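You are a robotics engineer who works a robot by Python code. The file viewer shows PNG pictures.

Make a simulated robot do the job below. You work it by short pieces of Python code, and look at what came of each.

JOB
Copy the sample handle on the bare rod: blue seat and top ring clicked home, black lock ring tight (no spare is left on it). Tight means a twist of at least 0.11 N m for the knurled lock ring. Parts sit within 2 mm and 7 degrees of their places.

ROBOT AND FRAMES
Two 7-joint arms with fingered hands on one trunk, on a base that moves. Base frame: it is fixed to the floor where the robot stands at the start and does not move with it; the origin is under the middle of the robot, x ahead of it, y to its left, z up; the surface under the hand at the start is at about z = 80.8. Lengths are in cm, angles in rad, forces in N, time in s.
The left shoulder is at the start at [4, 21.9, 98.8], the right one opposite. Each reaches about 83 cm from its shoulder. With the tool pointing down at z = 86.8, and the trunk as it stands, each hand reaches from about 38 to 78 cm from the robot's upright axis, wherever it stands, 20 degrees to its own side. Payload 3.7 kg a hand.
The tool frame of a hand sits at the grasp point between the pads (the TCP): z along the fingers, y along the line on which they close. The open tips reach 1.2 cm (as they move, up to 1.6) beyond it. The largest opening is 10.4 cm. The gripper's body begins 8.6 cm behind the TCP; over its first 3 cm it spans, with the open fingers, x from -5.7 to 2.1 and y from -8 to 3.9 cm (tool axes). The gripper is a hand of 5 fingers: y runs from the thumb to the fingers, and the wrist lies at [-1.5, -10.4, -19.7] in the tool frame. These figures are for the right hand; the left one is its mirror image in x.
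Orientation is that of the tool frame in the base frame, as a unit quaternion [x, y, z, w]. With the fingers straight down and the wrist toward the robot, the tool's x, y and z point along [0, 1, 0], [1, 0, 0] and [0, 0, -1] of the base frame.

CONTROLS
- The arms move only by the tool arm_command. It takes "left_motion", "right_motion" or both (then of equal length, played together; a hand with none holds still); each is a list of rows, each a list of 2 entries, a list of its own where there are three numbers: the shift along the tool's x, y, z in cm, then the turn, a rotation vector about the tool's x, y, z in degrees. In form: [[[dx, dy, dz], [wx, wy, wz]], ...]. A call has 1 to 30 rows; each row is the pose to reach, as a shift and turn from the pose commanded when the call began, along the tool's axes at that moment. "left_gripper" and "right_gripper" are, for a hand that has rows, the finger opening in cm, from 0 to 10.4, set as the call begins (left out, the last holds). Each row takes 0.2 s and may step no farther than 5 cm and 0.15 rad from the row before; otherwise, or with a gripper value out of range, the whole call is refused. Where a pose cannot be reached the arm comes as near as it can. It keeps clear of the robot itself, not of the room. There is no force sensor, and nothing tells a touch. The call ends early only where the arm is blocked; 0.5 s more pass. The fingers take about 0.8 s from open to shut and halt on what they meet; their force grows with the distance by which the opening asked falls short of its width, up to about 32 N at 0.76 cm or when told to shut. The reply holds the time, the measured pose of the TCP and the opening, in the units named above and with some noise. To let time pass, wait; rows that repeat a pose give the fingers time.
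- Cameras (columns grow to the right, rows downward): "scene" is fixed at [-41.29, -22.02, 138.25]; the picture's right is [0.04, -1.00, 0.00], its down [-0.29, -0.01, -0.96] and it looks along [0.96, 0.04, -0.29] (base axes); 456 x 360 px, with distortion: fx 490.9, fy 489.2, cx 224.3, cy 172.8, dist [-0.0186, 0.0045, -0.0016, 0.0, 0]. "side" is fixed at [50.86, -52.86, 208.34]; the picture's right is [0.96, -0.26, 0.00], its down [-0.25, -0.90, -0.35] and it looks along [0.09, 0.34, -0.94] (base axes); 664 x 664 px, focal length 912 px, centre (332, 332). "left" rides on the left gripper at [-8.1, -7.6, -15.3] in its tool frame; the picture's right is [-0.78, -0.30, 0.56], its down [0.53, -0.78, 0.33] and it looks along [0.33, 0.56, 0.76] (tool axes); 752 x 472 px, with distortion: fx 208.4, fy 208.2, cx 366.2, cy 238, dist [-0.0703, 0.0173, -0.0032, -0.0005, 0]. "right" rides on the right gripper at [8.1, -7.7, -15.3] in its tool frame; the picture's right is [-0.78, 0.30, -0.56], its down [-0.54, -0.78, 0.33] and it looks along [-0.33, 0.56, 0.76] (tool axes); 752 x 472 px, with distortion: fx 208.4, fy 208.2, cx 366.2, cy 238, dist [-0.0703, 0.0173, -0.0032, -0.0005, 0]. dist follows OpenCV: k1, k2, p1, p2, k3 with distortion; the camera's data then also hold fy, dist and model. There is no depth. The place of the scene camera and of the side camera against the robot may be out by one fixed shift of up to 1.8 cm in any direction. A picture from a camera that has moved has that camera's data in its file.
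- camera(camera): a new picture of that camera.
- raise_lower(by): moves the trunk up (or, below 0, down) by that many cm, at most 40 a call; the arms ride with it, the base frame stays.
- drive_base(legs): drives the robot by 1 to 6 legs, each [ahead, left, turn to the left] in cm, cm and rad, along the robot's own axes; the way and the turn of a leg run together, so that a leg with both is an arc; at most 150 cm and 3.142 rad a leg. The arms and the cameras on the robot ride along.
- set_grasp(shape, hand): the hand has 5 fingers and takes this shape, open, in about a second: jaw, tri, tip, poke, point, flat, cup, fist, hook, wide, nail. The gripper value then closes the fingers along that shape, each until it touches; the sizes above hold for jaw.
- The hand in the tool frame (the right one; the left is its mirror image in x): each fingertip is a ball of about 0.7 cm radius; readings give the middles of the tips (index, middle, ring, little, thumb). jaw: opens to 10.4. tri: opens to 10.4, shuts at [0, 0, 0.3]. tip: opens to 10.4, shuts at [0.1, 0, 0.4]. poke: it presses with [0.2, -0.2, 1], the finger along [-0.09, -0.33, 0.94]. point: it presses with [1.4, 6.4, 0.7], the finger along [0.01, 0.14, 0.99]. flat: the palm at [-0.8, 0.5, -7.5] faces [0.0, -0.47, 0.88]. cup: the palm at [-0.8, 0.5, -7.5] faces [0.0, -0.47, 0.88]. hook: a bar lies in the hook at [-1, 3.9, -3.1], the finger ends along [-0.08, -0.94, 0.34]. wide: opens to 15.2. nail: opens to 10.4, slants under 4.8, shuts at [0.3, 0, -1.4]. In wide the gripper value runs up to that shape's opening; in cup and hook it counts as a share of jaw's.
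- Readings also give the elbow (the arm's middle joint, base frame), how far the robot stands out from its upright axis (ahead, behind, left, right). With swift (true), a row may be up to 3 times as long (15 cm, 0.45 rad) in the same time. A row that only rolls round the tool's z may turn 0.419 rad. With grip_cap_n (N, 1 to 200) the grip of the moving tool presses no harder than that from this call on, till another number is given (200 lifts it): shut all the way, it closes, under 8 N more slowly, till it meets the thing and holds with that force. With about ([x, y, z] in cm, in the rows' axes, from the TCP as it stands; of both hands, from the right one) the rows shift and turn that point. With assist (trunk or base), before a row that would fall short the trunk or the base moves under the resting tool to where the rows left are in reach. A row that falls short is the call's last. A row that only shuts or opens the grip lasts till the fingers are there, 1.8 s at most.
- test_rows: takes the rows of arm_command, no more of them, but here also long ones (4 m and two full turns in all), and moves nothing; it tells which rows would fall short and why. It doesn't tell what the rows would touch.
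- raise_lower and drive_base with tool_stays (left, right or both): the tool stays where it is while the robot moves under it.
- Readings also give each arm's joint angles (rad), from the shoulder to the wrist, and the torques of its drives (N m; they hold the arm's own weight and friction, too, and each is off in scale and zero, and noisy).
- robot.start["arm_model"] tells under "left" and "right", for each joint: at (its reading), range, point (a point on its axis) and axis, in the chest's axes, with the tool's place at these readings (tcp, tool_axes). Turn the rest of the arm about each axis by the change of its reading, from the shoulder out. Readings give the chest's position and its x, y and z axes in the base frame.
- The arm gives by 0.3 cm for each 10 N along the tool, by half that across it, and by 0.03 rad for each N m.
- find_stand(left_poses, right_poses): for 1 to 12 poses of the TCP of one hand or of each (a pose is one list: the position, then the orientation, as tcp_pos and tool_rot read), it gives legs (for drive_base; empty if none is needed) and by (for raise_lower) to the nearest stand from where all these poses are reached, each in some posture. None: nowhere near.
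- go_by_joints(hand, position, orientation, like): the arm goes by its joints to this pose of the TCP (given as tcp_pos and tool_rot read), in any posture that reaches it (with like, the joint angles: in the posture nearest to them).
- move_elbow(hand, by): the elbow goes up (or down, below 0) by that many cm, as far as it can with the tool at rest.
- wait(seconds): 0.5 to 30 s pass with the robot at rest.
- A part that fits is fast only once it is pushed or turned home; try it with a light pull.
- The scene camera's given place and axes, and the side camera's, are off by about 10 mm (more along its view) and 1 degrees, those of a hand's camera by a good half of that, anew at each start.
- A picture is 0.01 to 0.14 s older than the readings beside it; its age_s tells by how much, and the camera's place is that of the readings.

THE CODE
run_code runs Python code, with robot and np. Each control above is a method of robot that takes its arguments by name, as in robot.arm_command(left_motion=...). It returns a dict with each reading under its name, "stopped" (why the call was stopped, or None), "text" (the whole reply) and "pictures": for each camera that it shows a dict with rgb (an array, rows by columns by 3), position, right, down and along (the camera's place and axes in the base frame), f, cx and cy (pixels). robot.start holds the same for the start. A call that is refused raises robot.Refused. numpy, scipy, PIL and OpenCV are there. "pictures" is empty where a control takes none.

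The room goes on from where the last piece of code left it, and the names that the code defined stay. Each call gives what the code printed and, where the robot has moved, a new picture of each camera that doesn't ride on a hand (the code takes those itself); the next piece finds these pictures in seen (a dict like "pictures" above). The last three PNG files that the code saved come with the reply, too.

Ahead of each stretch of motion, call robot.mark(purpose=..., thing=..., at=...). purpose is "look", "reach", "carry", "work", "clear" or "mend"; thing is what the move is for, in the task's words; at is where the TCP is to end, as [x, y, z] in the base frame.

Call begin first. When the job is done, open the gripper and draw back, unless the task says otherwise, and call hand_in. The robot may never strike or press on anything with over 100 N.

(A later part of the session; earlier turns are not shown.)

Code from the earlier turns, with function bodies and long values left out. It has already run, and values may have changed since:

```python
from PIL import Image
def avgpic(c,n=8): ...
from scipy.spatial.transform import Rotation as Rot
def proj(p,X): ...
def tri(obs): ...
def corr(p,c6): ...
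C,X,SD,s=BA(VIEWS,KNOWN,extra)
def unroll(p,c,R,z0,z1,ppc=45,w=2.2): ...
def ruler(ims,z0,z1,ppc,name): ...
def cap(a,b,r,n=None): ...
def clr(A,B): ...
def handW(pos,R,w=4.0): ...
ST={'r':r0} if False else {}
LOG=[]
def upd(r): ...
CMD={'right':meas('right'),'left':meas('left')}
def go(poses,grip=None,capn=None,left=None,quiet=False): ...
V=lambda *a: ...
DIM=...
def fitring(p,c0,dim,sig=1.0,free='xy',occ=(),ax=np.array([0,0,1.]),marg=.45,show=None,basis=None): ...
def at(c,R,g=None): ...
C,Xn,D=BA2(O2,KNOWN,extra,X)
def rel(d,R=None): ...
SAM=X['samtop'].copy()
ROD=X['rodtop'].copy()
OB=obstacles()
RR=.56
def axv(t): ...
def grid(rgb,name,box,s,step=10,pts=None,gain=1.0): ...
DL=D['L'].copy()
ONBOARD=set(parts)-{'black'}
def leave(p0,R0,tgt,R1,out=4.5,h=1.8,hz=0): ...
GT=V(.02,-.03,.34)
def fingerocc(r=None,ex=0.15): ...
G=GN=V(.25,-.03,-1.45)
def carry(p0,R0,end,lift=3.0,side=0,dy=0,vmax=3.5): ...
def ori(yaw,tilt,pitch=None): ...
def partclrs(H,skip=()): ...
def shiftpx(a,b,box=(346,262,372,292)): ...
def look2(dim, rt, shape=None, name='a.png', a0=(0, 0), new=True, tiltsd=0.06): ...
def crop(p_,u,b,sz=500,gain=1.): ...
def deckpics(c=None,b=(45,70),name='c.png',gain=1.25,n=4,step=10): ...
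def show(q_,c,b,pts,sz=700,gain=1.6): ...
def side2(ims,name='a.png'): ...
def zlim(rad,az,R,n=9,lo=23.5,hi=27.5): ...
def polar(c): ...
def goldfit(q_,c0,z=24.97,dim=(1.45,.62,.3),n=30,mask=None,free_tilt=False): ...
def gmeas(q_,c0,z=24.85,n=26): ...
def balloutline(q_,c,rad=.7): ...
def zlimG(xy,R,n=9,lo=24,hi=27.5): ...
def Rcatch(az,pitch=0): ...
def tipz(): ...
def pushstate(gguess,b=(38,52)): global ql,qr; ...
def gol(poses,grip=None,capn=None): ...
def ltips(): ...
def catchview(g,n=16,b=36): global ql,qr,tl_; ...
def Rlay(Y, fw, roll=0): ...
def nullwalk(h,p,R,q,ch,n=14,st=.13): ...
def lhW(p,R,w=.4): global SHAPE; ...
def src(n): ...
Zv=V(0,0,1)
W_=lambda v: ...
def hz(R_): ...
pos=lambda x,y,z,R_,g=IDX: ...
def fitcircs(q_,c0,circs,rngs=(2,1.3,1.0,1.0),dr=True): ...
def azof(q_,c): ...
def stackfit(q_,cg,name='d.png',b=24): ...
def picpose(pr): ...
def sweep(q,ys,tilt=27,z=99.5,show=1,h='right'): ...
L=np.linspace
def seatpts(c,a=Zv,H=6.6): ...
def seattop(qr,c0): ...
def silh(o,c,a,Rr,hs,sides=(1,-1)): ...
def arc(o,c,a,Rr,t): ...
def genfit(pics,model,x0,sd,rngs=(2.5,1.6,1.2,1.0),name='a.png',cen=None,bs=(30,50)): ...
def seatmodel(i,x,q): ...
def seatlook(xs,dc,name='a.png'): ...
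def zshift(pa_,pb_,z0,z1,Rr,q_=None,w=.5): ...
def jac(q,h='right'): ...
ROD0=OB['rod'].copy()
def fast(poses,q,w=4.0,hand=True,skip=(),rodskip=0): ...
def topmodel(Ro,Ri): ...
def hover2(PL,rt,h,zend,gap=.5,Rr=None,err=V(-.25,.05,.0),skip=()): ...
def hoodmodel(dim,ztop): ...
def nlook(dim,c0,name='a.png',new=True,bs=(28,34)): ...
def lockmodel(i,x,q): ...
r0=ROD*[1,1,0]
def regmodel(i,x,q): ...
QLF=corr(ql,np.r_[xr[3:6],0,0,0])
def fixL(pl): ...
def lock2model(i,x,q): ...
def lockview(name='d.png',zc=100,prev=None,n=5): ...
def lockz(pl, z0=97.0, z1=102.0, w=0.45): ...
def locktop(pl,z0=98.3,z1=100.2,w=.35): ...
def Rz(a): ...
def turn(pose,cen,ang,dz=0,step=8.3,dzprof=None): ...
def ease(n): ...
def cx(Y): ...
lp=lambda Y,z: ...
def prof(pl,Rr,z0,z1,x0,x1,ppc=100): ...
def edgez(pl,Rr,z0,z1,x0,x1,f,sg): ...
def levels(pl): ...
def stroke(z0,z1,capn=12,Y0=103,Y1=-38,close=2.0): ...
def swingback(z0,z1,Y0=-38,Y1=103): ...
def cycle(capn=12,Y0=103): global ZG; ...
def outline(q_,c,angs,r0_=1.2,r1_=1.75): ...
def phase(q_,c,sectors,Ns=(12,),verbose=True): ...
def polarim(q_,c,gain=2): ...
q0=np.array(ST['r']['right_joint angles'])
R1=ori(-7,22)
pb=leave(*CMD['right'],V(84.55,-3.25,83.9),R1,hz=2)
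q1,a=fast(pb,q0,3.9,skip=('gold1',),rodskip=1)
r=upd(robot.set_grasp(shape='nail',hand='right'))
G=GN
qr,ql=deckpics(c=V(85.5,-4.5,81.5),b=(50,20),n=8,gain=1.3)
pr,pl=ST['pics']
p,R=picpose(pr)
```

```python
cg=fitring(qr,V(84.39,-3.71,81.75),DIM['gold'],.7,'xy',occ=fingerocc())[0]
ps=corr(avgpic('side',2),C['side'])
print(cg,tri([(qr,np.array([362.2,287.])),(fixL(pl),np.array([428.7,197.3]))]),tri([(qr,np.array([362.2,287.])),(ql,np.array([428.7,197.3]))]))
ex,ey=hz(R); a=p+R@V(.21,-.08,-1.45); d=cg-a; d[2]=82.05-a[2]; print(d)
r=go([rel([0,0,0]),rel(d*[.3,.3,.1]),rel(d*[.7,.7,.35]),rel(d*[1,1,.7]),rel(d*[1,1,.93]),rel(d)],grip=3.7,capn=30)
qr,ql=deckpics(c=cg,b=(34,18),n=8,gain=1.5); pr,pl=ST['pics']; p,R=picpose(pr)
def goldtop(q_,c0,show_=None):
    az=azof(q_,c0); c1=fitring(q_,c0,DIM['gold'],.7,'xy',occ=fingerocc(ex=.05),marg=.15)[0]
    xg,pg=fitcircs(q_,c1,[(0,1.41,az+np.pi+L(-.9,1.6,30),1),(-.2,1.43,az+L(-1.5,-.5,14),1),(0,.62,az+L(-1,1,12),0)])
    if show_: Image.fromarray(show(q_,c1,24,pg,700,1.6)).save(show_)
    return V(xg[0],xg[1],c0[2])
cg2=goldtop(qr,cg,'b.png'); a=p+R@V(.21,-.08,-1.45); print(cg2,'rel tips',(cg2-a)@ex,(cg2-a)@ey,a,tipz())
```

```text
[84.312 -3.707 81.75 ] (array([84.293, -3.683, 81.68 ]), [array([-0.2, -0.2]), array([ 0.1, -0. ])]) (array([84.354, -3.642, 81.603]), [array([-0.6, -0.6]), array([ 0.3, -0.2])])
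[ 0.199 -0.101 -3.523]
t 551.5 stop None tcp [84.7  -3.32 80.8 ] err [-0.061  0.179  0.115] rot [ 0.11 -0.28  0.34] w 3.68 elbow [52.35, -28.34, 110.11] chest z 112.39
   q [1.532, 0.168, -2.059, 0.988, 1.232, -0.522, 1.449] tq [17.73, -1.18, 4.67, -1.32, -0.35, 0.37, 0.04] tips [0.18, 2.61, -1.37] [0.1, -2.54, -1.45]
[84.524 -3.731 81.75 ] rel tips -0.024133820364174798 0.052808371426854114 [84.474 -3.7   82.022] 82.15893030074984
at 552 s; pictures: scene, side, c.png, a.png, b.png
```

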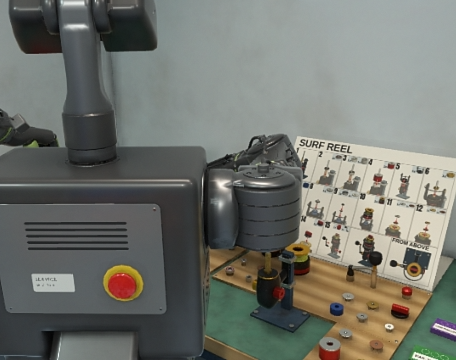

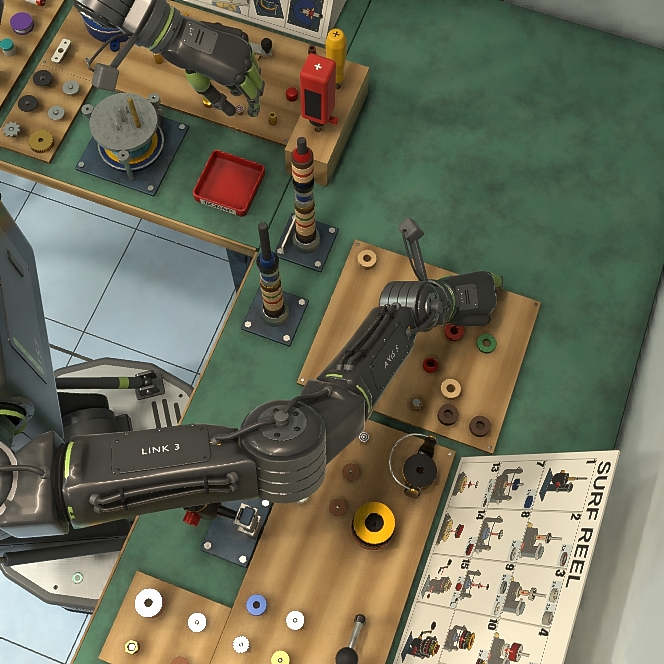

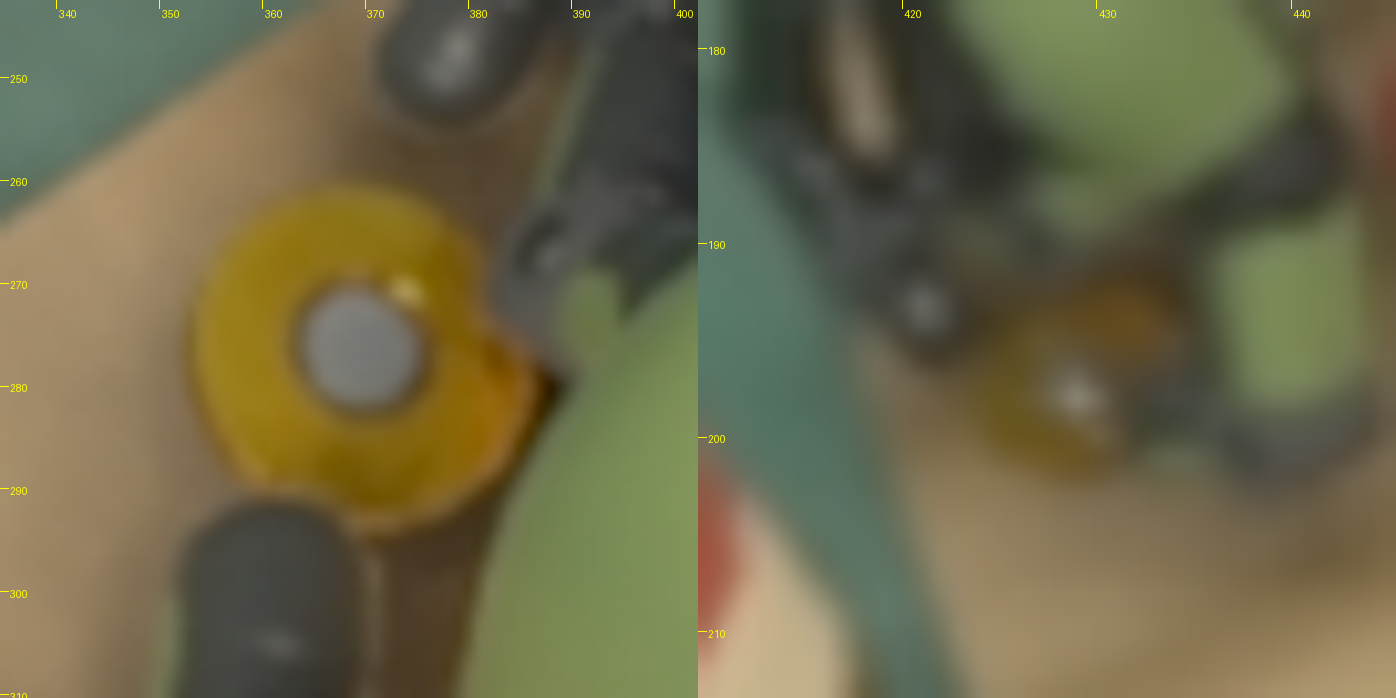

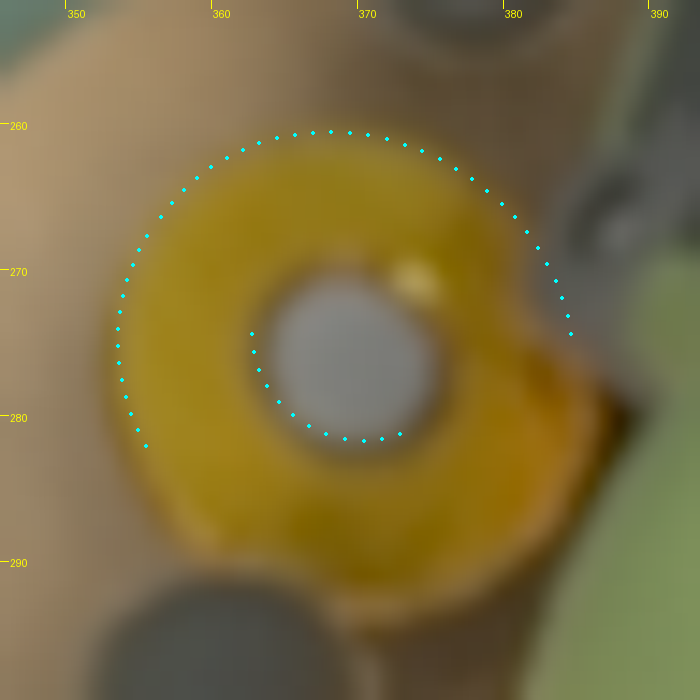

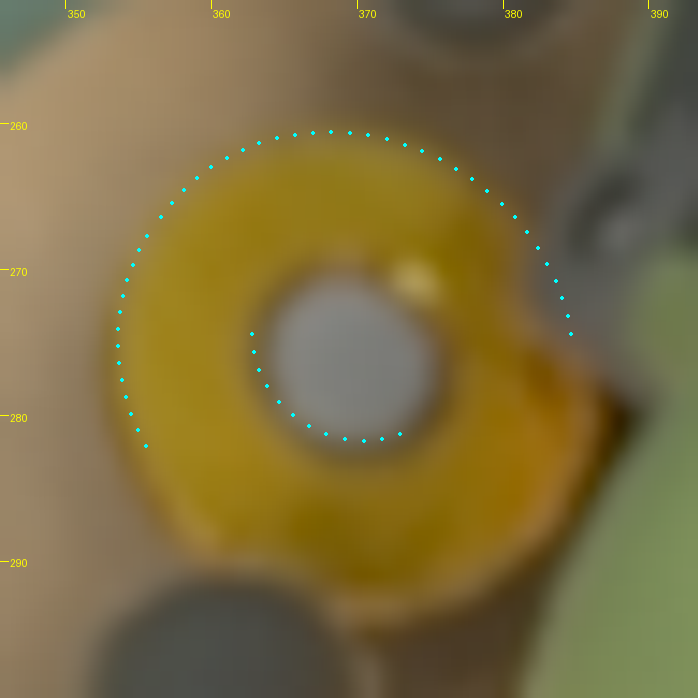

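```python
d=ex*(-.05)+ey*.02+[0,0,-.62]
go([rel(d*[1,1,.55]),rel(d)]); print('tip z',tipz())
pr=avgpic('right',3); p,R=picpose(pr); print((p+R@V(.21,-.08,-1.45)))
side2([crop(ST['pics'][0],(369,274),24,600,1.6),crop(pr,(369,274),24,600,1.6)],'d.png')
```

```text
t 552.8 stop None tcp [84.6  -3.35 80.3 ] err [-0.175  0.201  0.235] rot [ 0.14 -0.11  0.29] w 3.67 elbow [52.48, -28.38, 109.89] chest z 112.4
   q [1.52, 0.166, -2.059, 0.977, 1.225, -0.515, 1.449] tq [16.29, -1.18, 4.03, -0.87, -0.14, 0.1, -0.15] tips [0.18, 2.61, -1.37] [0.25, -2.65, -1.45]
tip z 81.68698482273847
[84.466 -3.852 81.598]
at 553 s; pictures: scene, side, d.png
```

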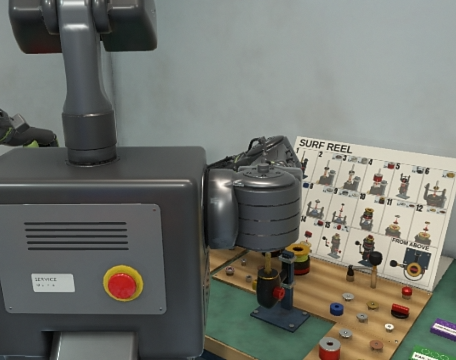

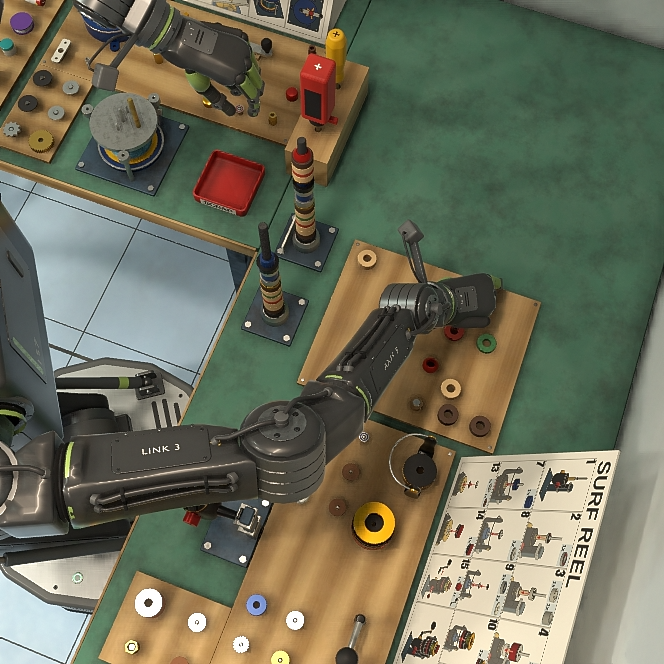

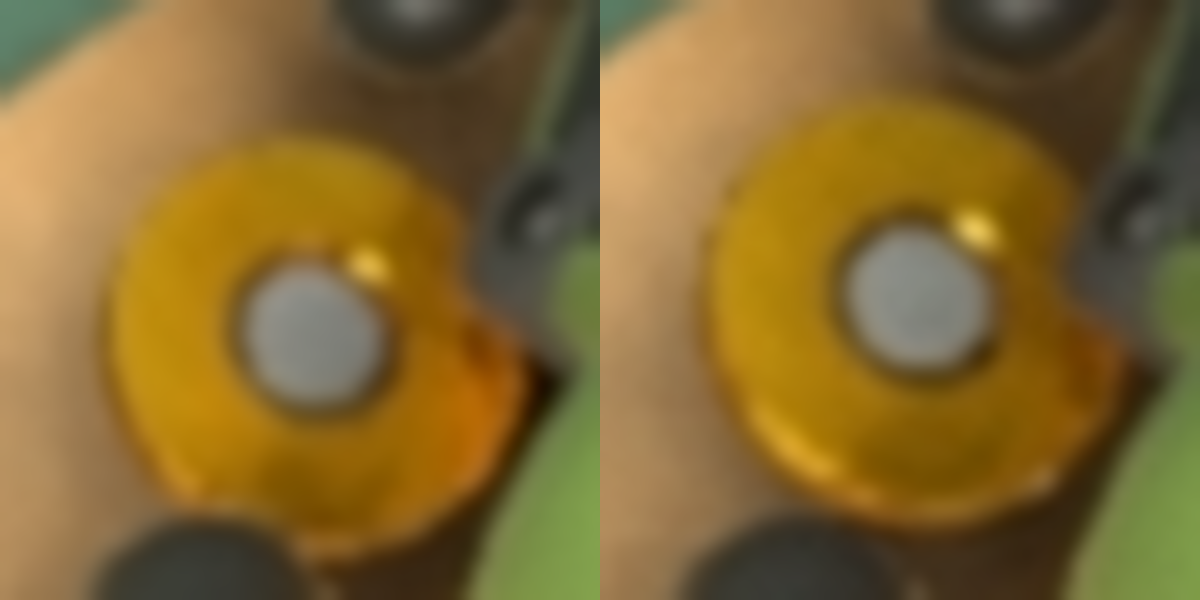

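```python
r=go([rel(ey*.08+[0,0,.03])]*5,grip=2.15,capn=3.3); t=np.array(r['right_fingertips']); print('gap',np.linalg.norm(t[0]-t[4]),tipz())
pa=avgpic('right',3); PR0=pa
if np.linalg.norm(t[0]-t[4])<4.25:
    robot.mark(purpose='carry',thing='gold ring',at=np.round(at(V(*ROD[:2],100.7),ori(28,30))[0],1).tolist())
    r=go([rel([0,0,.25]),rel([0,0,.42])]); t=np.array(r['right_fingertips']); print('gap',np.linalg.norm(t[0]-t[4]),tipz())
    pb_=avgpic('right',3)
    side2([crop(p_,(369,274),24,600,1.6) for p_ in (pr,pa,pb_)],'d.png')
else: side2([crop(p_,(369,274),24,600,1.6) for p_ in (pr,pa)],'d.png')
```

```text
t 555.1 stop None tcp [84.6  -3.37 80.29] err [-0.254  0.191  0.195] rot [ 0.14 -0.11  0.29] w 2.38 elbow [52.34, -28.31, 109.82] chest z 112.33
   q [1.518, 0.164, -2.058, 0.972, 1.232, -0.515, 1.44] tq [17.29, -0.33, 3.55, -1.79, -0.47, 0.23, -0.04] tips [0.34, 1.65, -1.41] [0.34, -2.08, -1.51]
gap 3.731340241789805 81.77010849049995
t 556.0 stop None tcp [84.58 -3.37 80.3 ] err [-0.274  0.191 -0.215] rot [-0.03 -0.02 -0.11] w 2.35 elbow [52.56, -28.3, 110.08] chest z 112.35
   q [1.522, 0.164, -2.056, 0.977, 1.225, -0.525, 1.452] tq [20.05, -0.42, 4.92, -2.2, -0.61, 0.43, 0.05] tips [0.34, 1.65, -1.41] [0.34, -2.08, -1.51]
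gap 3.731340241789805 81.7810886328223
at 556 s; pictures: scene, side, d.png
```

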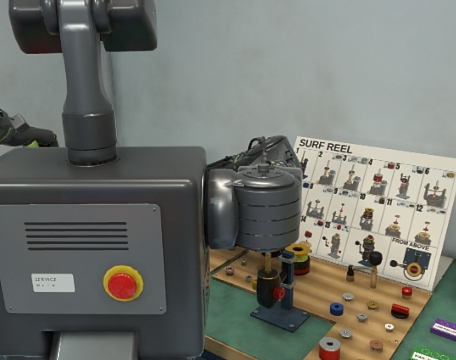

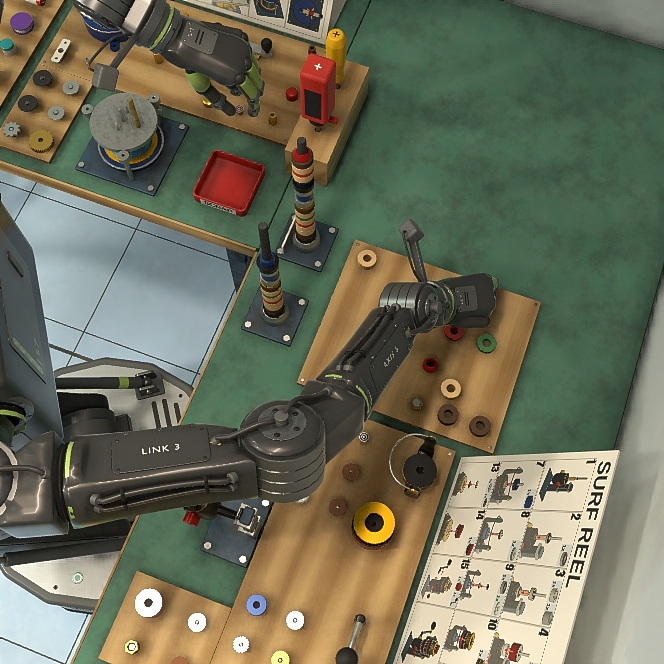

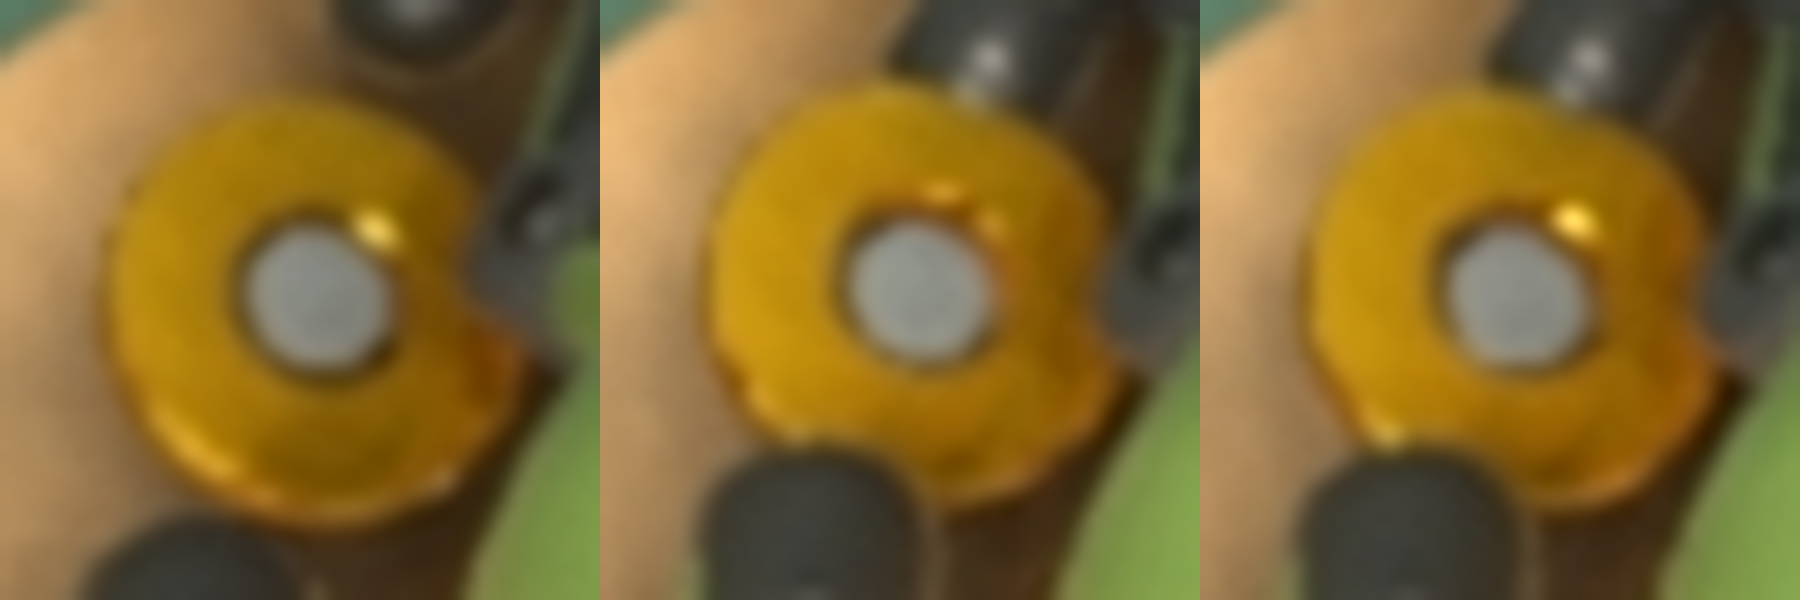

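```python
r=go([rel([0,0,.2]),rel([0,0,.3])]); pc_=avgpic('right',3); pl=avgpic('left',6)
r=upd(robot.wait(seconds=2.5)); t=np.array(r['right_fingertips']); print('gap',np.linalg.norm(t[0]-t[4]),t[0],t[4],tipz(),r['right_gripper_width'])
pd_=avgpic('right',4)
for box in ((351,259,366,284),(352,283,372,300),(366,246,384,262)): print(box,shiftpx(pb_,pc_,box=box),shiftpx(pc_,pd_,box=box))
side2([crop(p_,(369,274),24,600,1.6) for p_ in (pb_,pc_,pd_)],'d.png')
p,R=picpose(pd_); tp=[p+R@t[0],p+R@t[4]]; ql=corr(pl,C['left']+DL)
Image.fromarray(show(ql,p+R@G,16,np.r_[balloutline(ql,tp[0]),balloutline(ql,tp[1])],700,2.2)).save('b.png')
```

```text
t 557.5 stop None tcp [84.58 -3.51 80.78] err [-0.274  0.051 -0.035] rot [ 0.06  0.04 -0.02] w 2.36 elbow [52.19, -28.53, 110.5] chest z 112.35
   q [1.532, 0.168, -2.051, 0.988, 1.229, -0.534, 1.45] tq [18.79, -0.45, 4.44, -1.11, -0.33, 0.25, -0.01] tips [0.33, 1.74, -1.47] [0.34, -2.08, -1.51]
gap 3.8412758297211615 [ 0.33  1.74 -1.47] [ 0.26 -2.1  -1.54] 82.30586596463142 2.38
(351, 259, 366, 284) (array([ 0.053, -0.834]), np.float32(2.5537243)) (array([0.676, 0.047]), np.float32(2.6509614))
(352, 283, 372, 300) (array([ 0.243, -0.478]), np.float32(3.7925808)) (array([1.004, 0.134]), np.float32(3.5210347))
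(366, 246, 384, 262) (array([ 0.274, -0.488]), np.float32(2.3583446)) (array([ 0.129, -0.029]), np.float32(1.6121671))
at 560 s; pictures: scene, side, d.png, a.png, b.png
```

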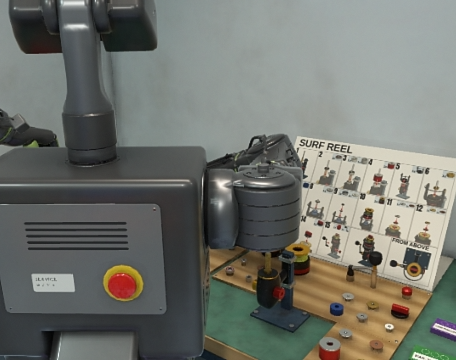

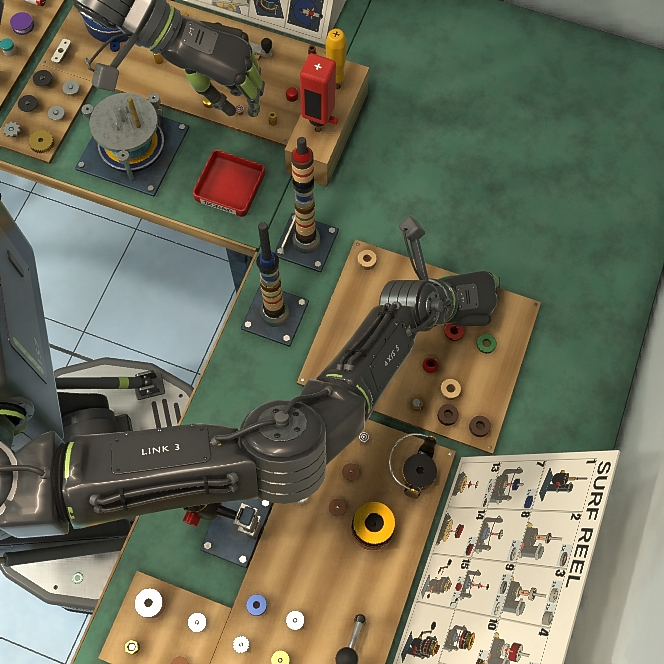

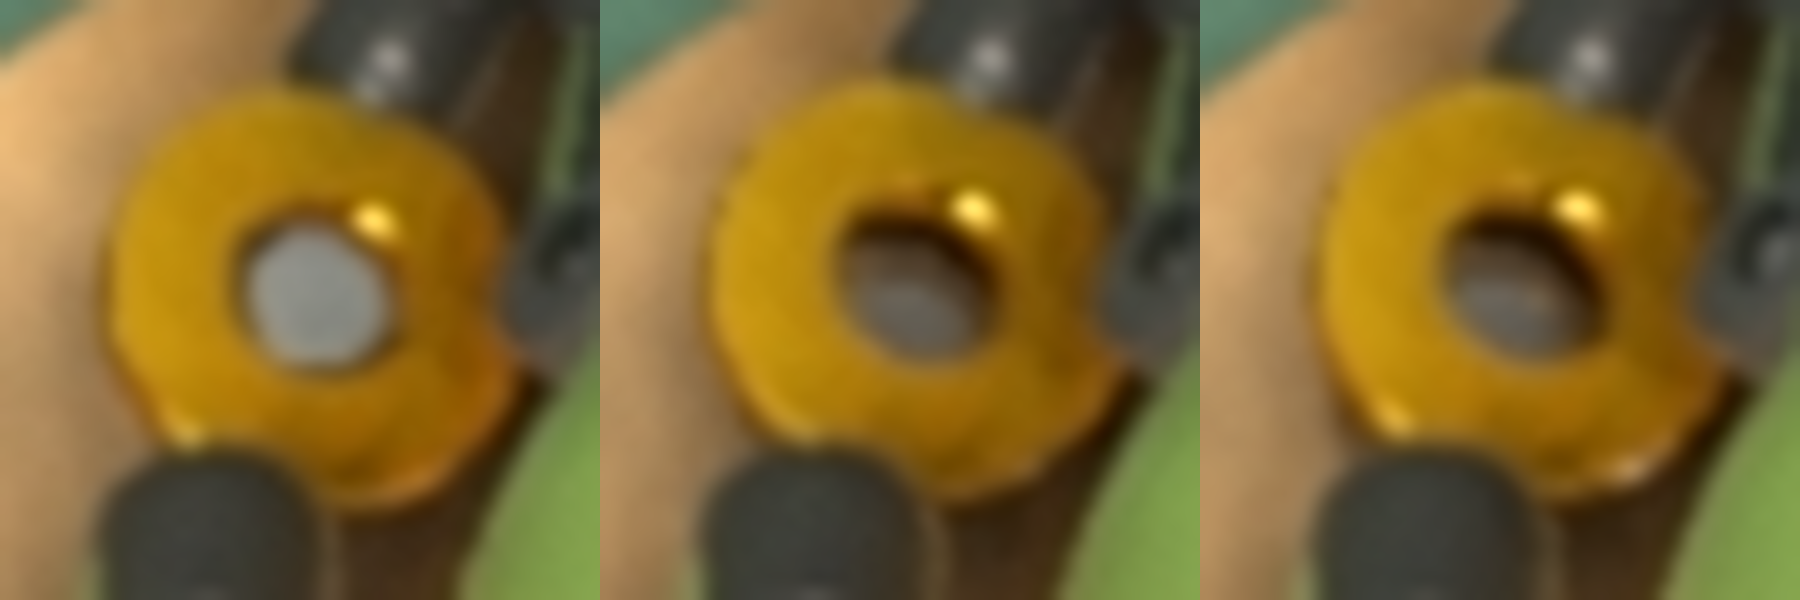

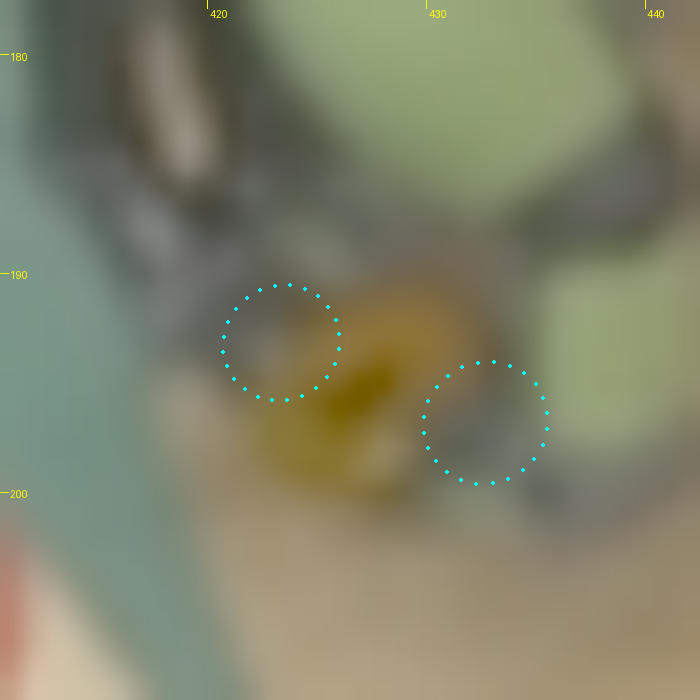

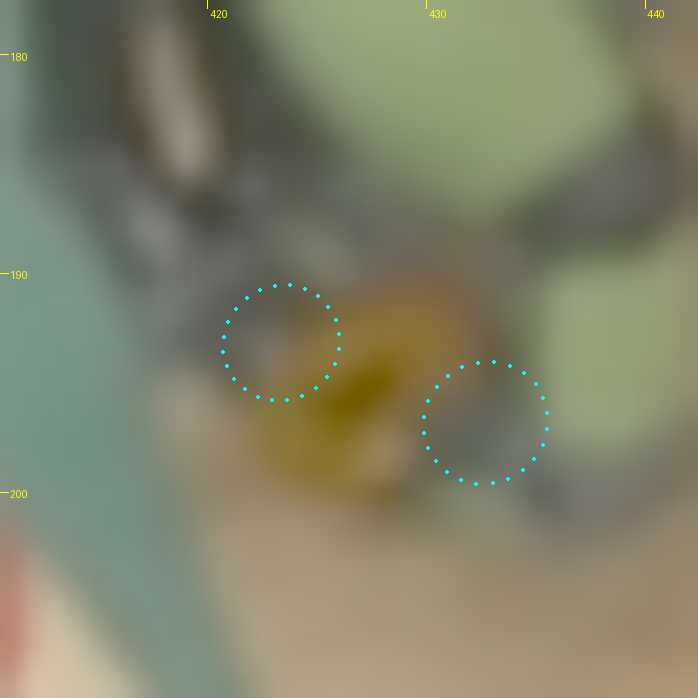

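```python
qd=corr(pd_,C['right']); p,R=picpose(pd_); a=p+R@V(.26,-.15,-1.48)
cg3=goldtop(qd,a+[0,0,.22]); RTG=R.T@(cg3-p); print('in tool',RTG,'rel tips',(cg3-a)@ex,(cg3-a)@ey)
Rr=ori(28,22); end=(V(ROD[0],ROD[1],ROD[2]+.55+.4)-Rr@RTG-V(-.3,.08,0),Rr)
VC=3.0; pc=carry(*CMD['right'],end,lift=2.5)
q,b=fast(pc,np.array(ST['r']['right_joint angles']),2.5,skip=('gold1',))
top=min(clr(np.r_[handW(p,R,2.5),[np.r_[p+R@RTG-[0,0,.2],.3]]],OB['rod']) for p,R in pc[:-2]); print(len(pc),b,top,np.round(q,2)); assert b['arm']>2.5 and top>.8
ONBOARD.discard('gold1'); r=go(pc); t=np.array(r['right_fingertips']); print('gap',np.linalg.norm(t[0]-t[4]),t[0],t[4])
ST['pics']=(avgpic('right',4),avgpic('left',4)); pr,pl=ST['pics']; p,R=picpose(pr); print(p+R@RTG-ROD)
uL=proj(QLF,ROD+[0,0,.5])[0]
side2([crop(pd_,(369,274),24,600,1.6),crop(pr,(369,274),24,600,1.6),crop(pl,uL,32,600,1.5)],'d.png')
```

```text
in tool [ 0.31   0.074 -1.697] rel tips -0.036585631380532155 0.224592004465942
17 {'arm': 3.2, 'rod': 2.6, 'hand': 9.3, 'part': 1.87, 'mg': 0.49, 'q6': 0.54, 'er': 0.0, 'ez': 126.8} 1.3835925645933074 [ 2.14  0.59 -1.76  2.02  1.69 -0.85  1.16]
t 564.5 stop None tcp [ 56.65   0.14 108.17] err [-0.293  0.127  0.022] rot [-0.27 -0.19  0.08] w 2.28 elbow [44.33, -41.02, 126.78] chest z 112.37
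   q [2.129, 0.593, -1.733, 2.032, 1.669, -0.866, 1.175] tq [11.4, -1.75, 5.68, -2.42, -0.27, 0.47, -0.02] tips [0.35, 1.74, -1.43] [0.26, -2.1, -1.54]
gap 3.8426293081690823 [ 0.35  1.74 -1.43] [ 0.26 -2.1  -1.54]
[0.048 0.054 0.81 ]
at 565 s; pictures: scene, side, d.png
```

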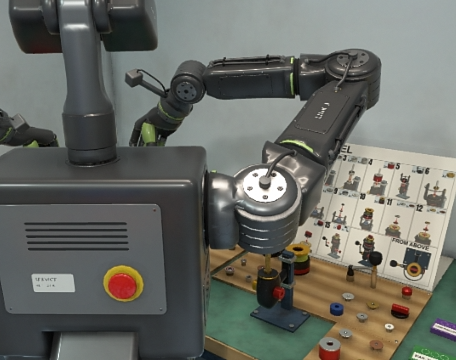

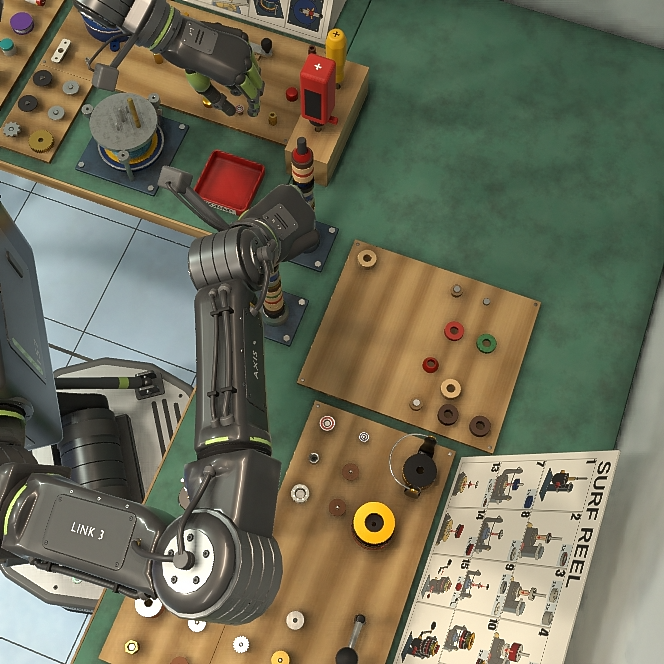

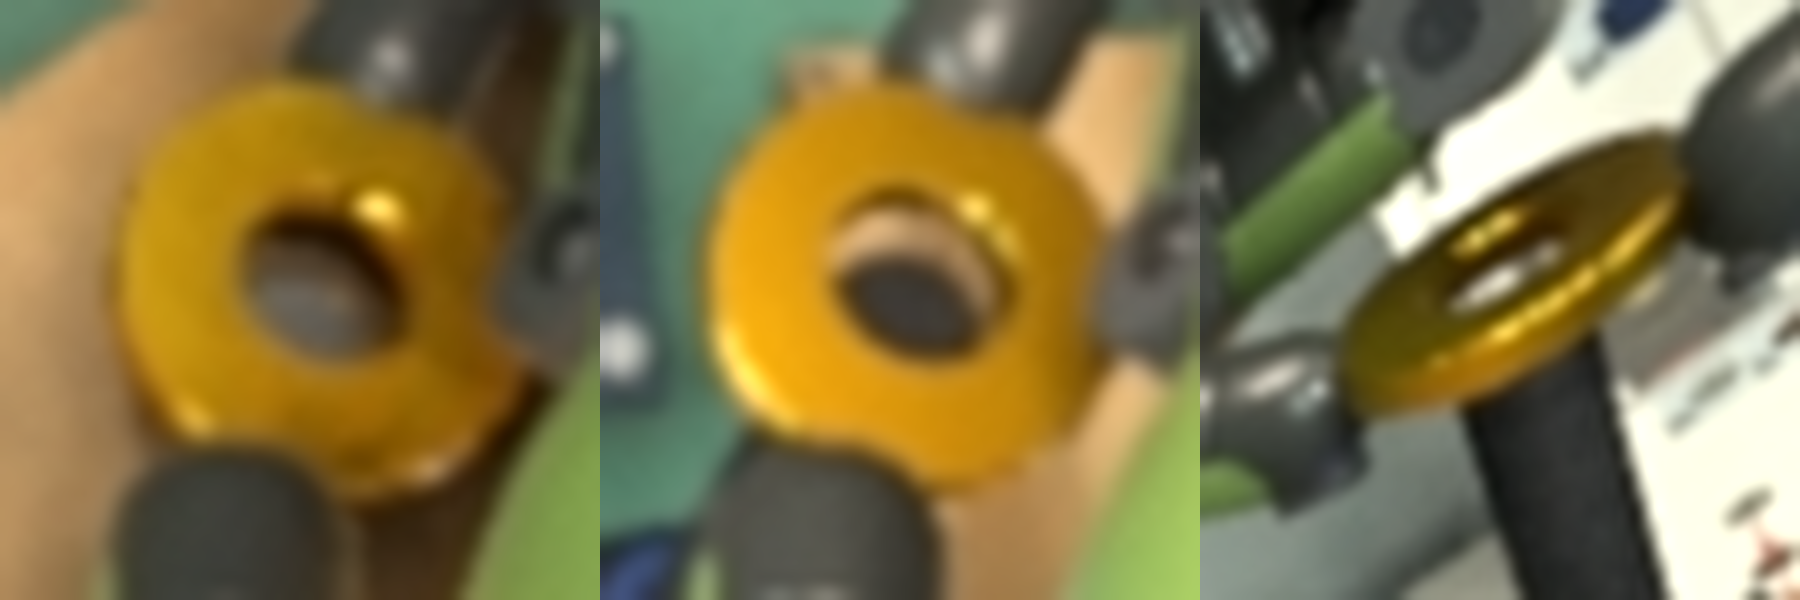

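```python
def goldmodel(i,x,q):
    c=x[:3]; a=axv(x[3:5]); o=q['position']; ro,ri,hh,rr_=x[5:9]   # c: middle of the ring
    if i==0:
        return [arc(o,c+.1*a,a,ro,np.r_[L(-2.75,-1.7,16),L(2.0,2.45,7)]),arc(o,c-.05*a,a,ro,np.r_[L(-1.6,-.55,16),L(.55,1.1,8)]),arc(o,c+hh*a,a,ri,L(-1.2,1.2,18)),arc(o,c-hh*a,a,ri,np.pi+L(-1.1,1.1,18)),arc(o,ROD-[0,0,.03],Zv,rr_,np.pi+L(-.95,.95,18))]
    return [arc(o,c+.12*a,a,ro-.02,np.pi+L(-1.25,1.25,30)),arc(o,c-.12*a,a,ro-.02,L(-1.2,1.0,30)),silh(o,r0,Zv,RR+.012,L(103,ROD[2]-.75,34))]
def goldlook(c0,name='a.png',new=True,zsd=.25,rngs=(2.2,1.5,1.1,1.0)):
    if new: ST['pics']=(avgpic('right',4),avgpic('left',4))
    pr,pl=ST['pics']; qr=corr(pr,C['right'])
    x,e=genfit([qr,fixL(pl)],goldmodel,np.r_[c0,0,0,1.43,.62,.13,.54],[.2,.2,zsd,.06,.06,.02,.015,.03,.015],cen=ROD+[0,0,.4],bs=(22,30),name=name,rngs=rngs)
    print('off',np.round(x[:2]-ROD[:2],3),'gap %.2f'%(x[2]-.18-ROD[2]),'tilt',np.round(np.degrees(x[3:5]),1),'dims',np.round(x[5:9],2),'cams',np.round(x[9:],2),'sd',np.round(e[:5],3)); return x
xg=goldlook(p+R@RTG-[0,0,.18],new=False)
x=look2(DIM['gold'],RTG,dict(bev=.06),name='b.png',new=False)
```

```text
off [-0.06   0.026] gap 0.63 tilt [-0.6  1.7] dims [1.45 0.63 0.11 0.54] cams [ 0.03  0.03  0.02 -0.07 -0.05 -0.07] sd [0.016 0.015 0.044 0.006 0.006]
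ring off [0.343 0.175] gap 0.52 tilt [-3.9 -1.1] shift [0.19 0.14 0.21] sc 3.81 cam [ 0.12  0.03 -0.01] [0.   0.03 0.  ] dims [-0.03  0.03  0.01] [-0.02  0.01  0.01] kin [0.08 0.08]
at 565 s; pictures: a.png, b.png
```

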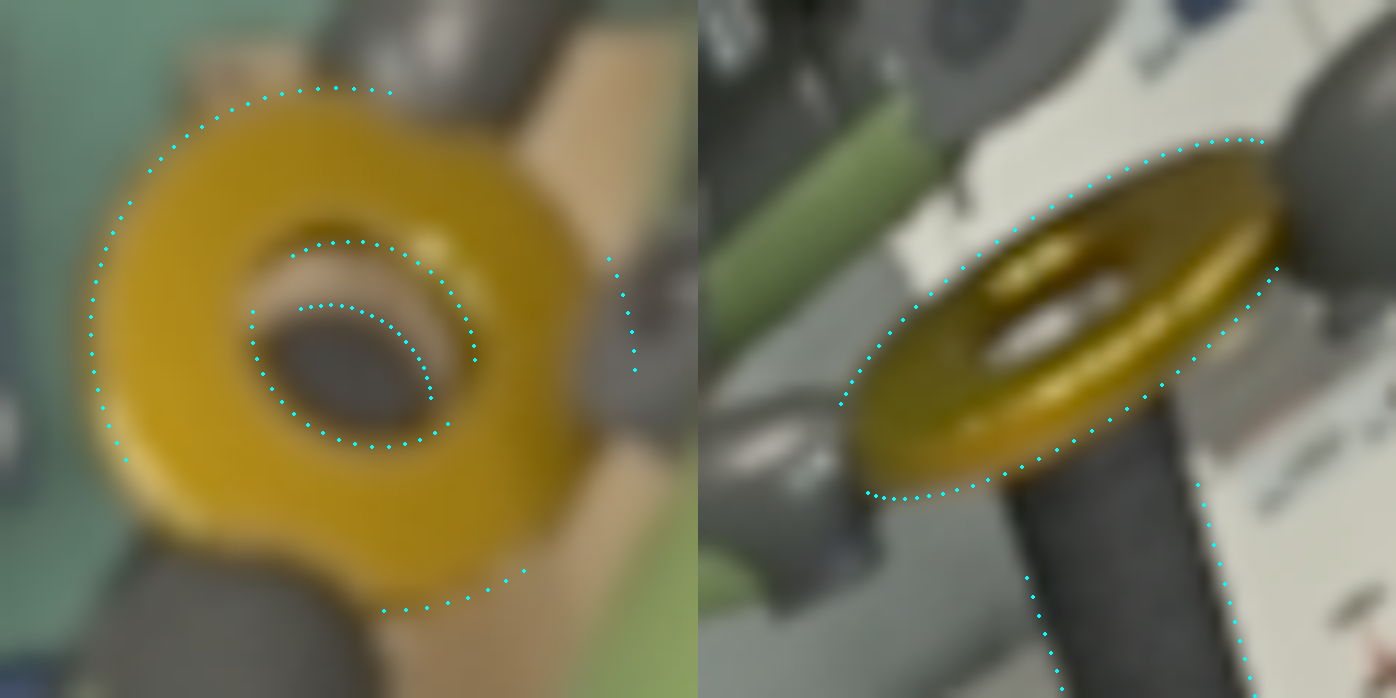

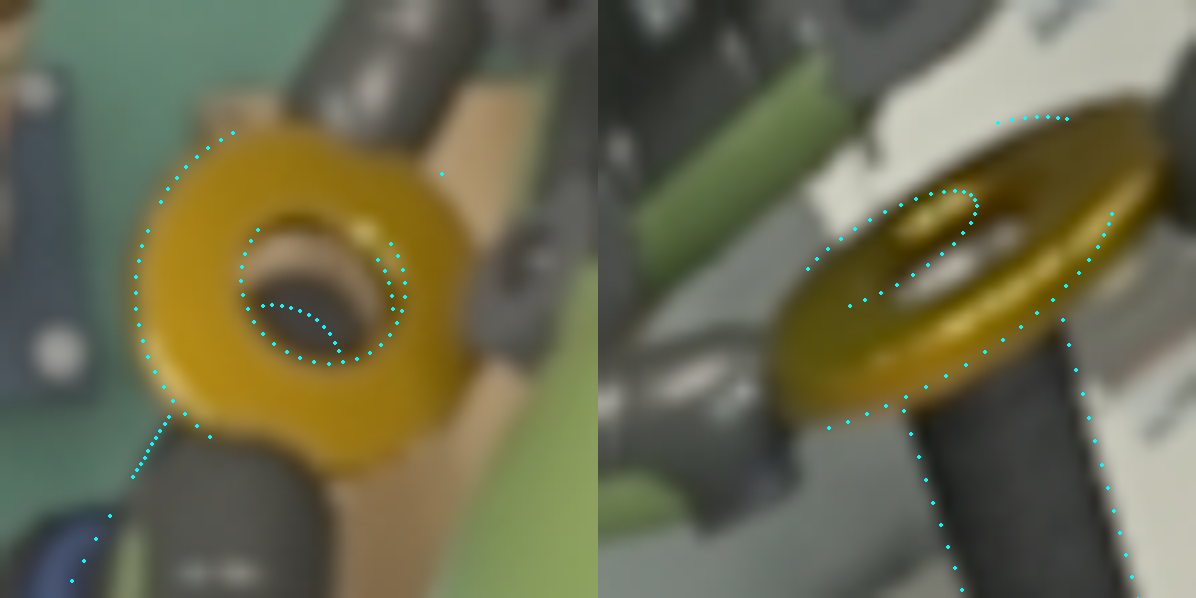

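```python
d=V(.02,-.025,-.44)
go([rel(d*.55),rel(d)]); PRp=ST['pics'][0]
xg2=goldlook(xg[:3]+d+[.03,0,0],zsd=.1)
```

```text
t 565.4 stop None tcp [ 56.62   0.04 107.74] err [-0.343  0.052  0.032] rot [-0.36 -0.13  0.1 ] w 2.28 elbow [44.34, -41.07, 126.61] chest z 112.37
   q [2.122, 0.597, -1.738, 2.037, 1.656, -0.859, 1.18] tq [11.78, -1.03, 5.7, -2.23, -0.43, 0.57, -0.02] tips [0.35, 1.74, -1.43] [0.26, -2.1, -1.54]
off [-0.076  0.185] gap 0.04 tilt [3.5 0.9] dims [1.43 0.65 0.07 0.56] cams [-0.12 -0.04  0.08  0.08  0.17  0.04] sd [0.019 0.017 0.046 0.008 0.007]
at 565 s; pictures: scene, side, a.png
```

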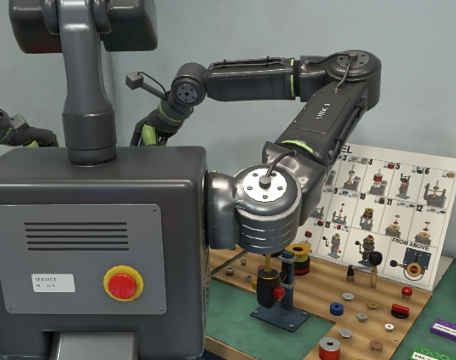

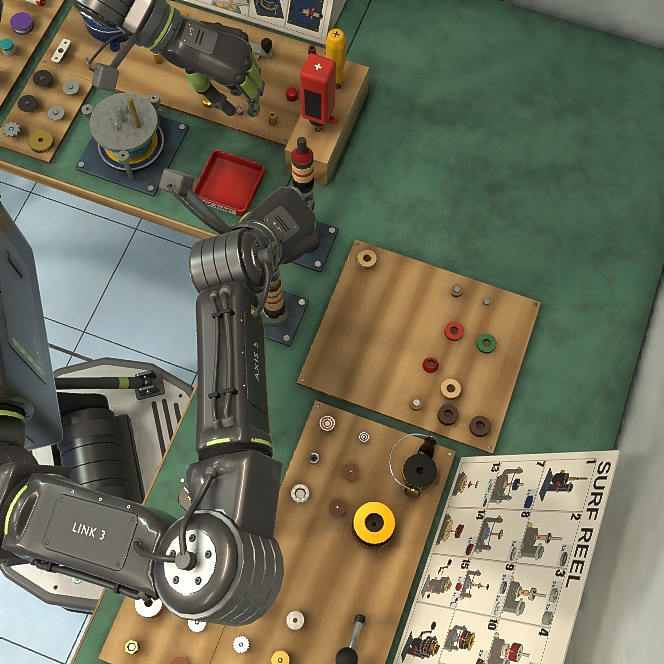

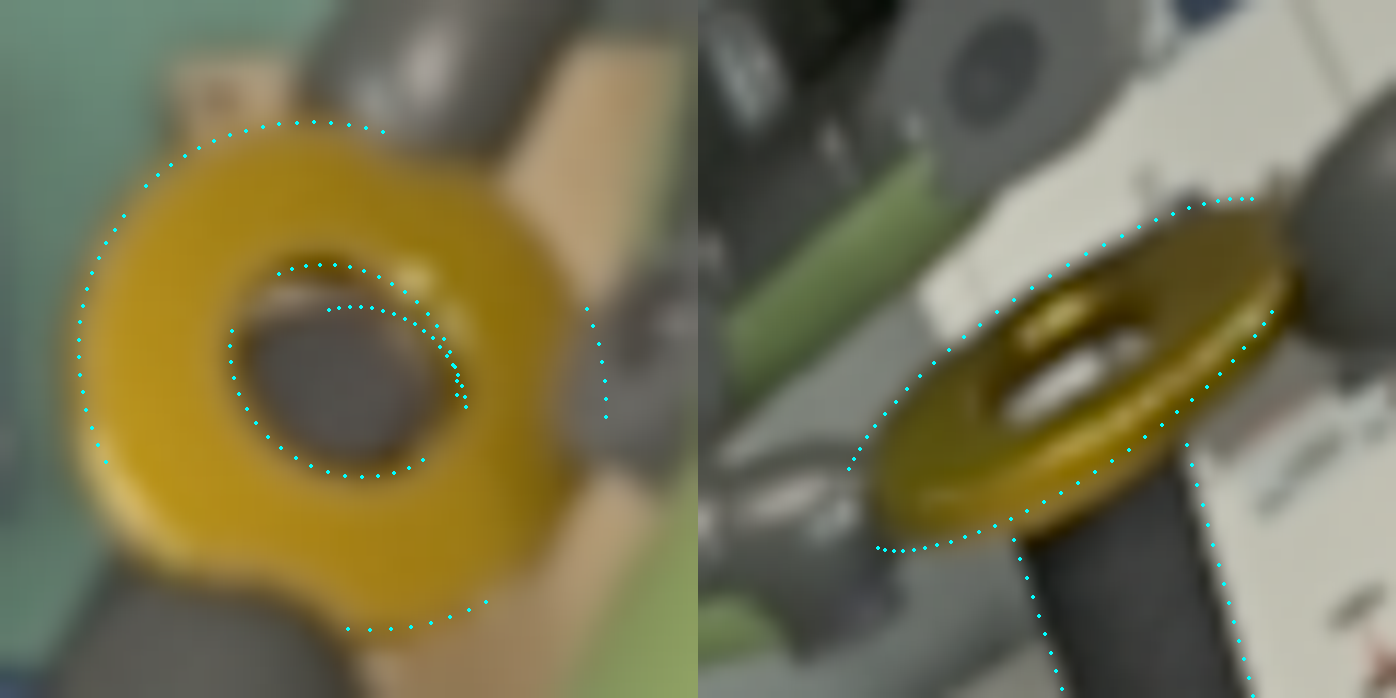

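```python
import inspect
print(np.round(xg,3)); print(np.round(xg2,3))
ST['pics']=(avgpic('right',4),avgpic('left',4))
pr,pl=ST['pics']
pp,Rp=picpose(pr); print(pp, CMD['right'][0])
c0=pp+Rp@RTG-V(0,0,.18); print(c0, c0[:2]-ROD[:2], c0[2]-.18-ROD[2])
qr=corr(pr,C['right'])
print(proj(qr,c0), proj(qr,ROD), proj(fixL(pl),c0), proj(fixL(pl),ROD))
a=np.asarray(grid(pr['rgb'],'a.png',(345,250,395,300),14,step=0,gain=1.5))[:698,:698]
u=proj(fixL(pl),ROD)[0].astype(int)
b=np.asarray(grid(pl['rgb'],'b.png',(u[0]-25,u[1]-28,u[0]+25,u[1]+22),14,step=0,gain=1.5))[:698,:698]
Image.fromarray(np.concatenate([a,b],1)).save('c.png')
```

```text
[ 56.812  -0.153 109.702  -0.01    0.031   1.448   0.627   0.107   0.536   0.03    0.035   0.02   -0.073  -0.046  -0.065]
[ 56.796   0.006 109.109   0.062   0.015   1.434   0.649   0.07    0.559  -0.124  -0.036   0.078   0.077   0.167   0.042]
[ 56.661   0.083 107.575] [ 56.963  -0.012 107.708]
[ 56.889  -0.181 109.086] [ 0.017 -0.002] 0.018205555183385513
[[370.893 272.182]] [[370.164 273.135]] [[490.148  81.358]] [[491.003  83.602]]
at 565 s; pictures: a.png, b.png, c.png
```

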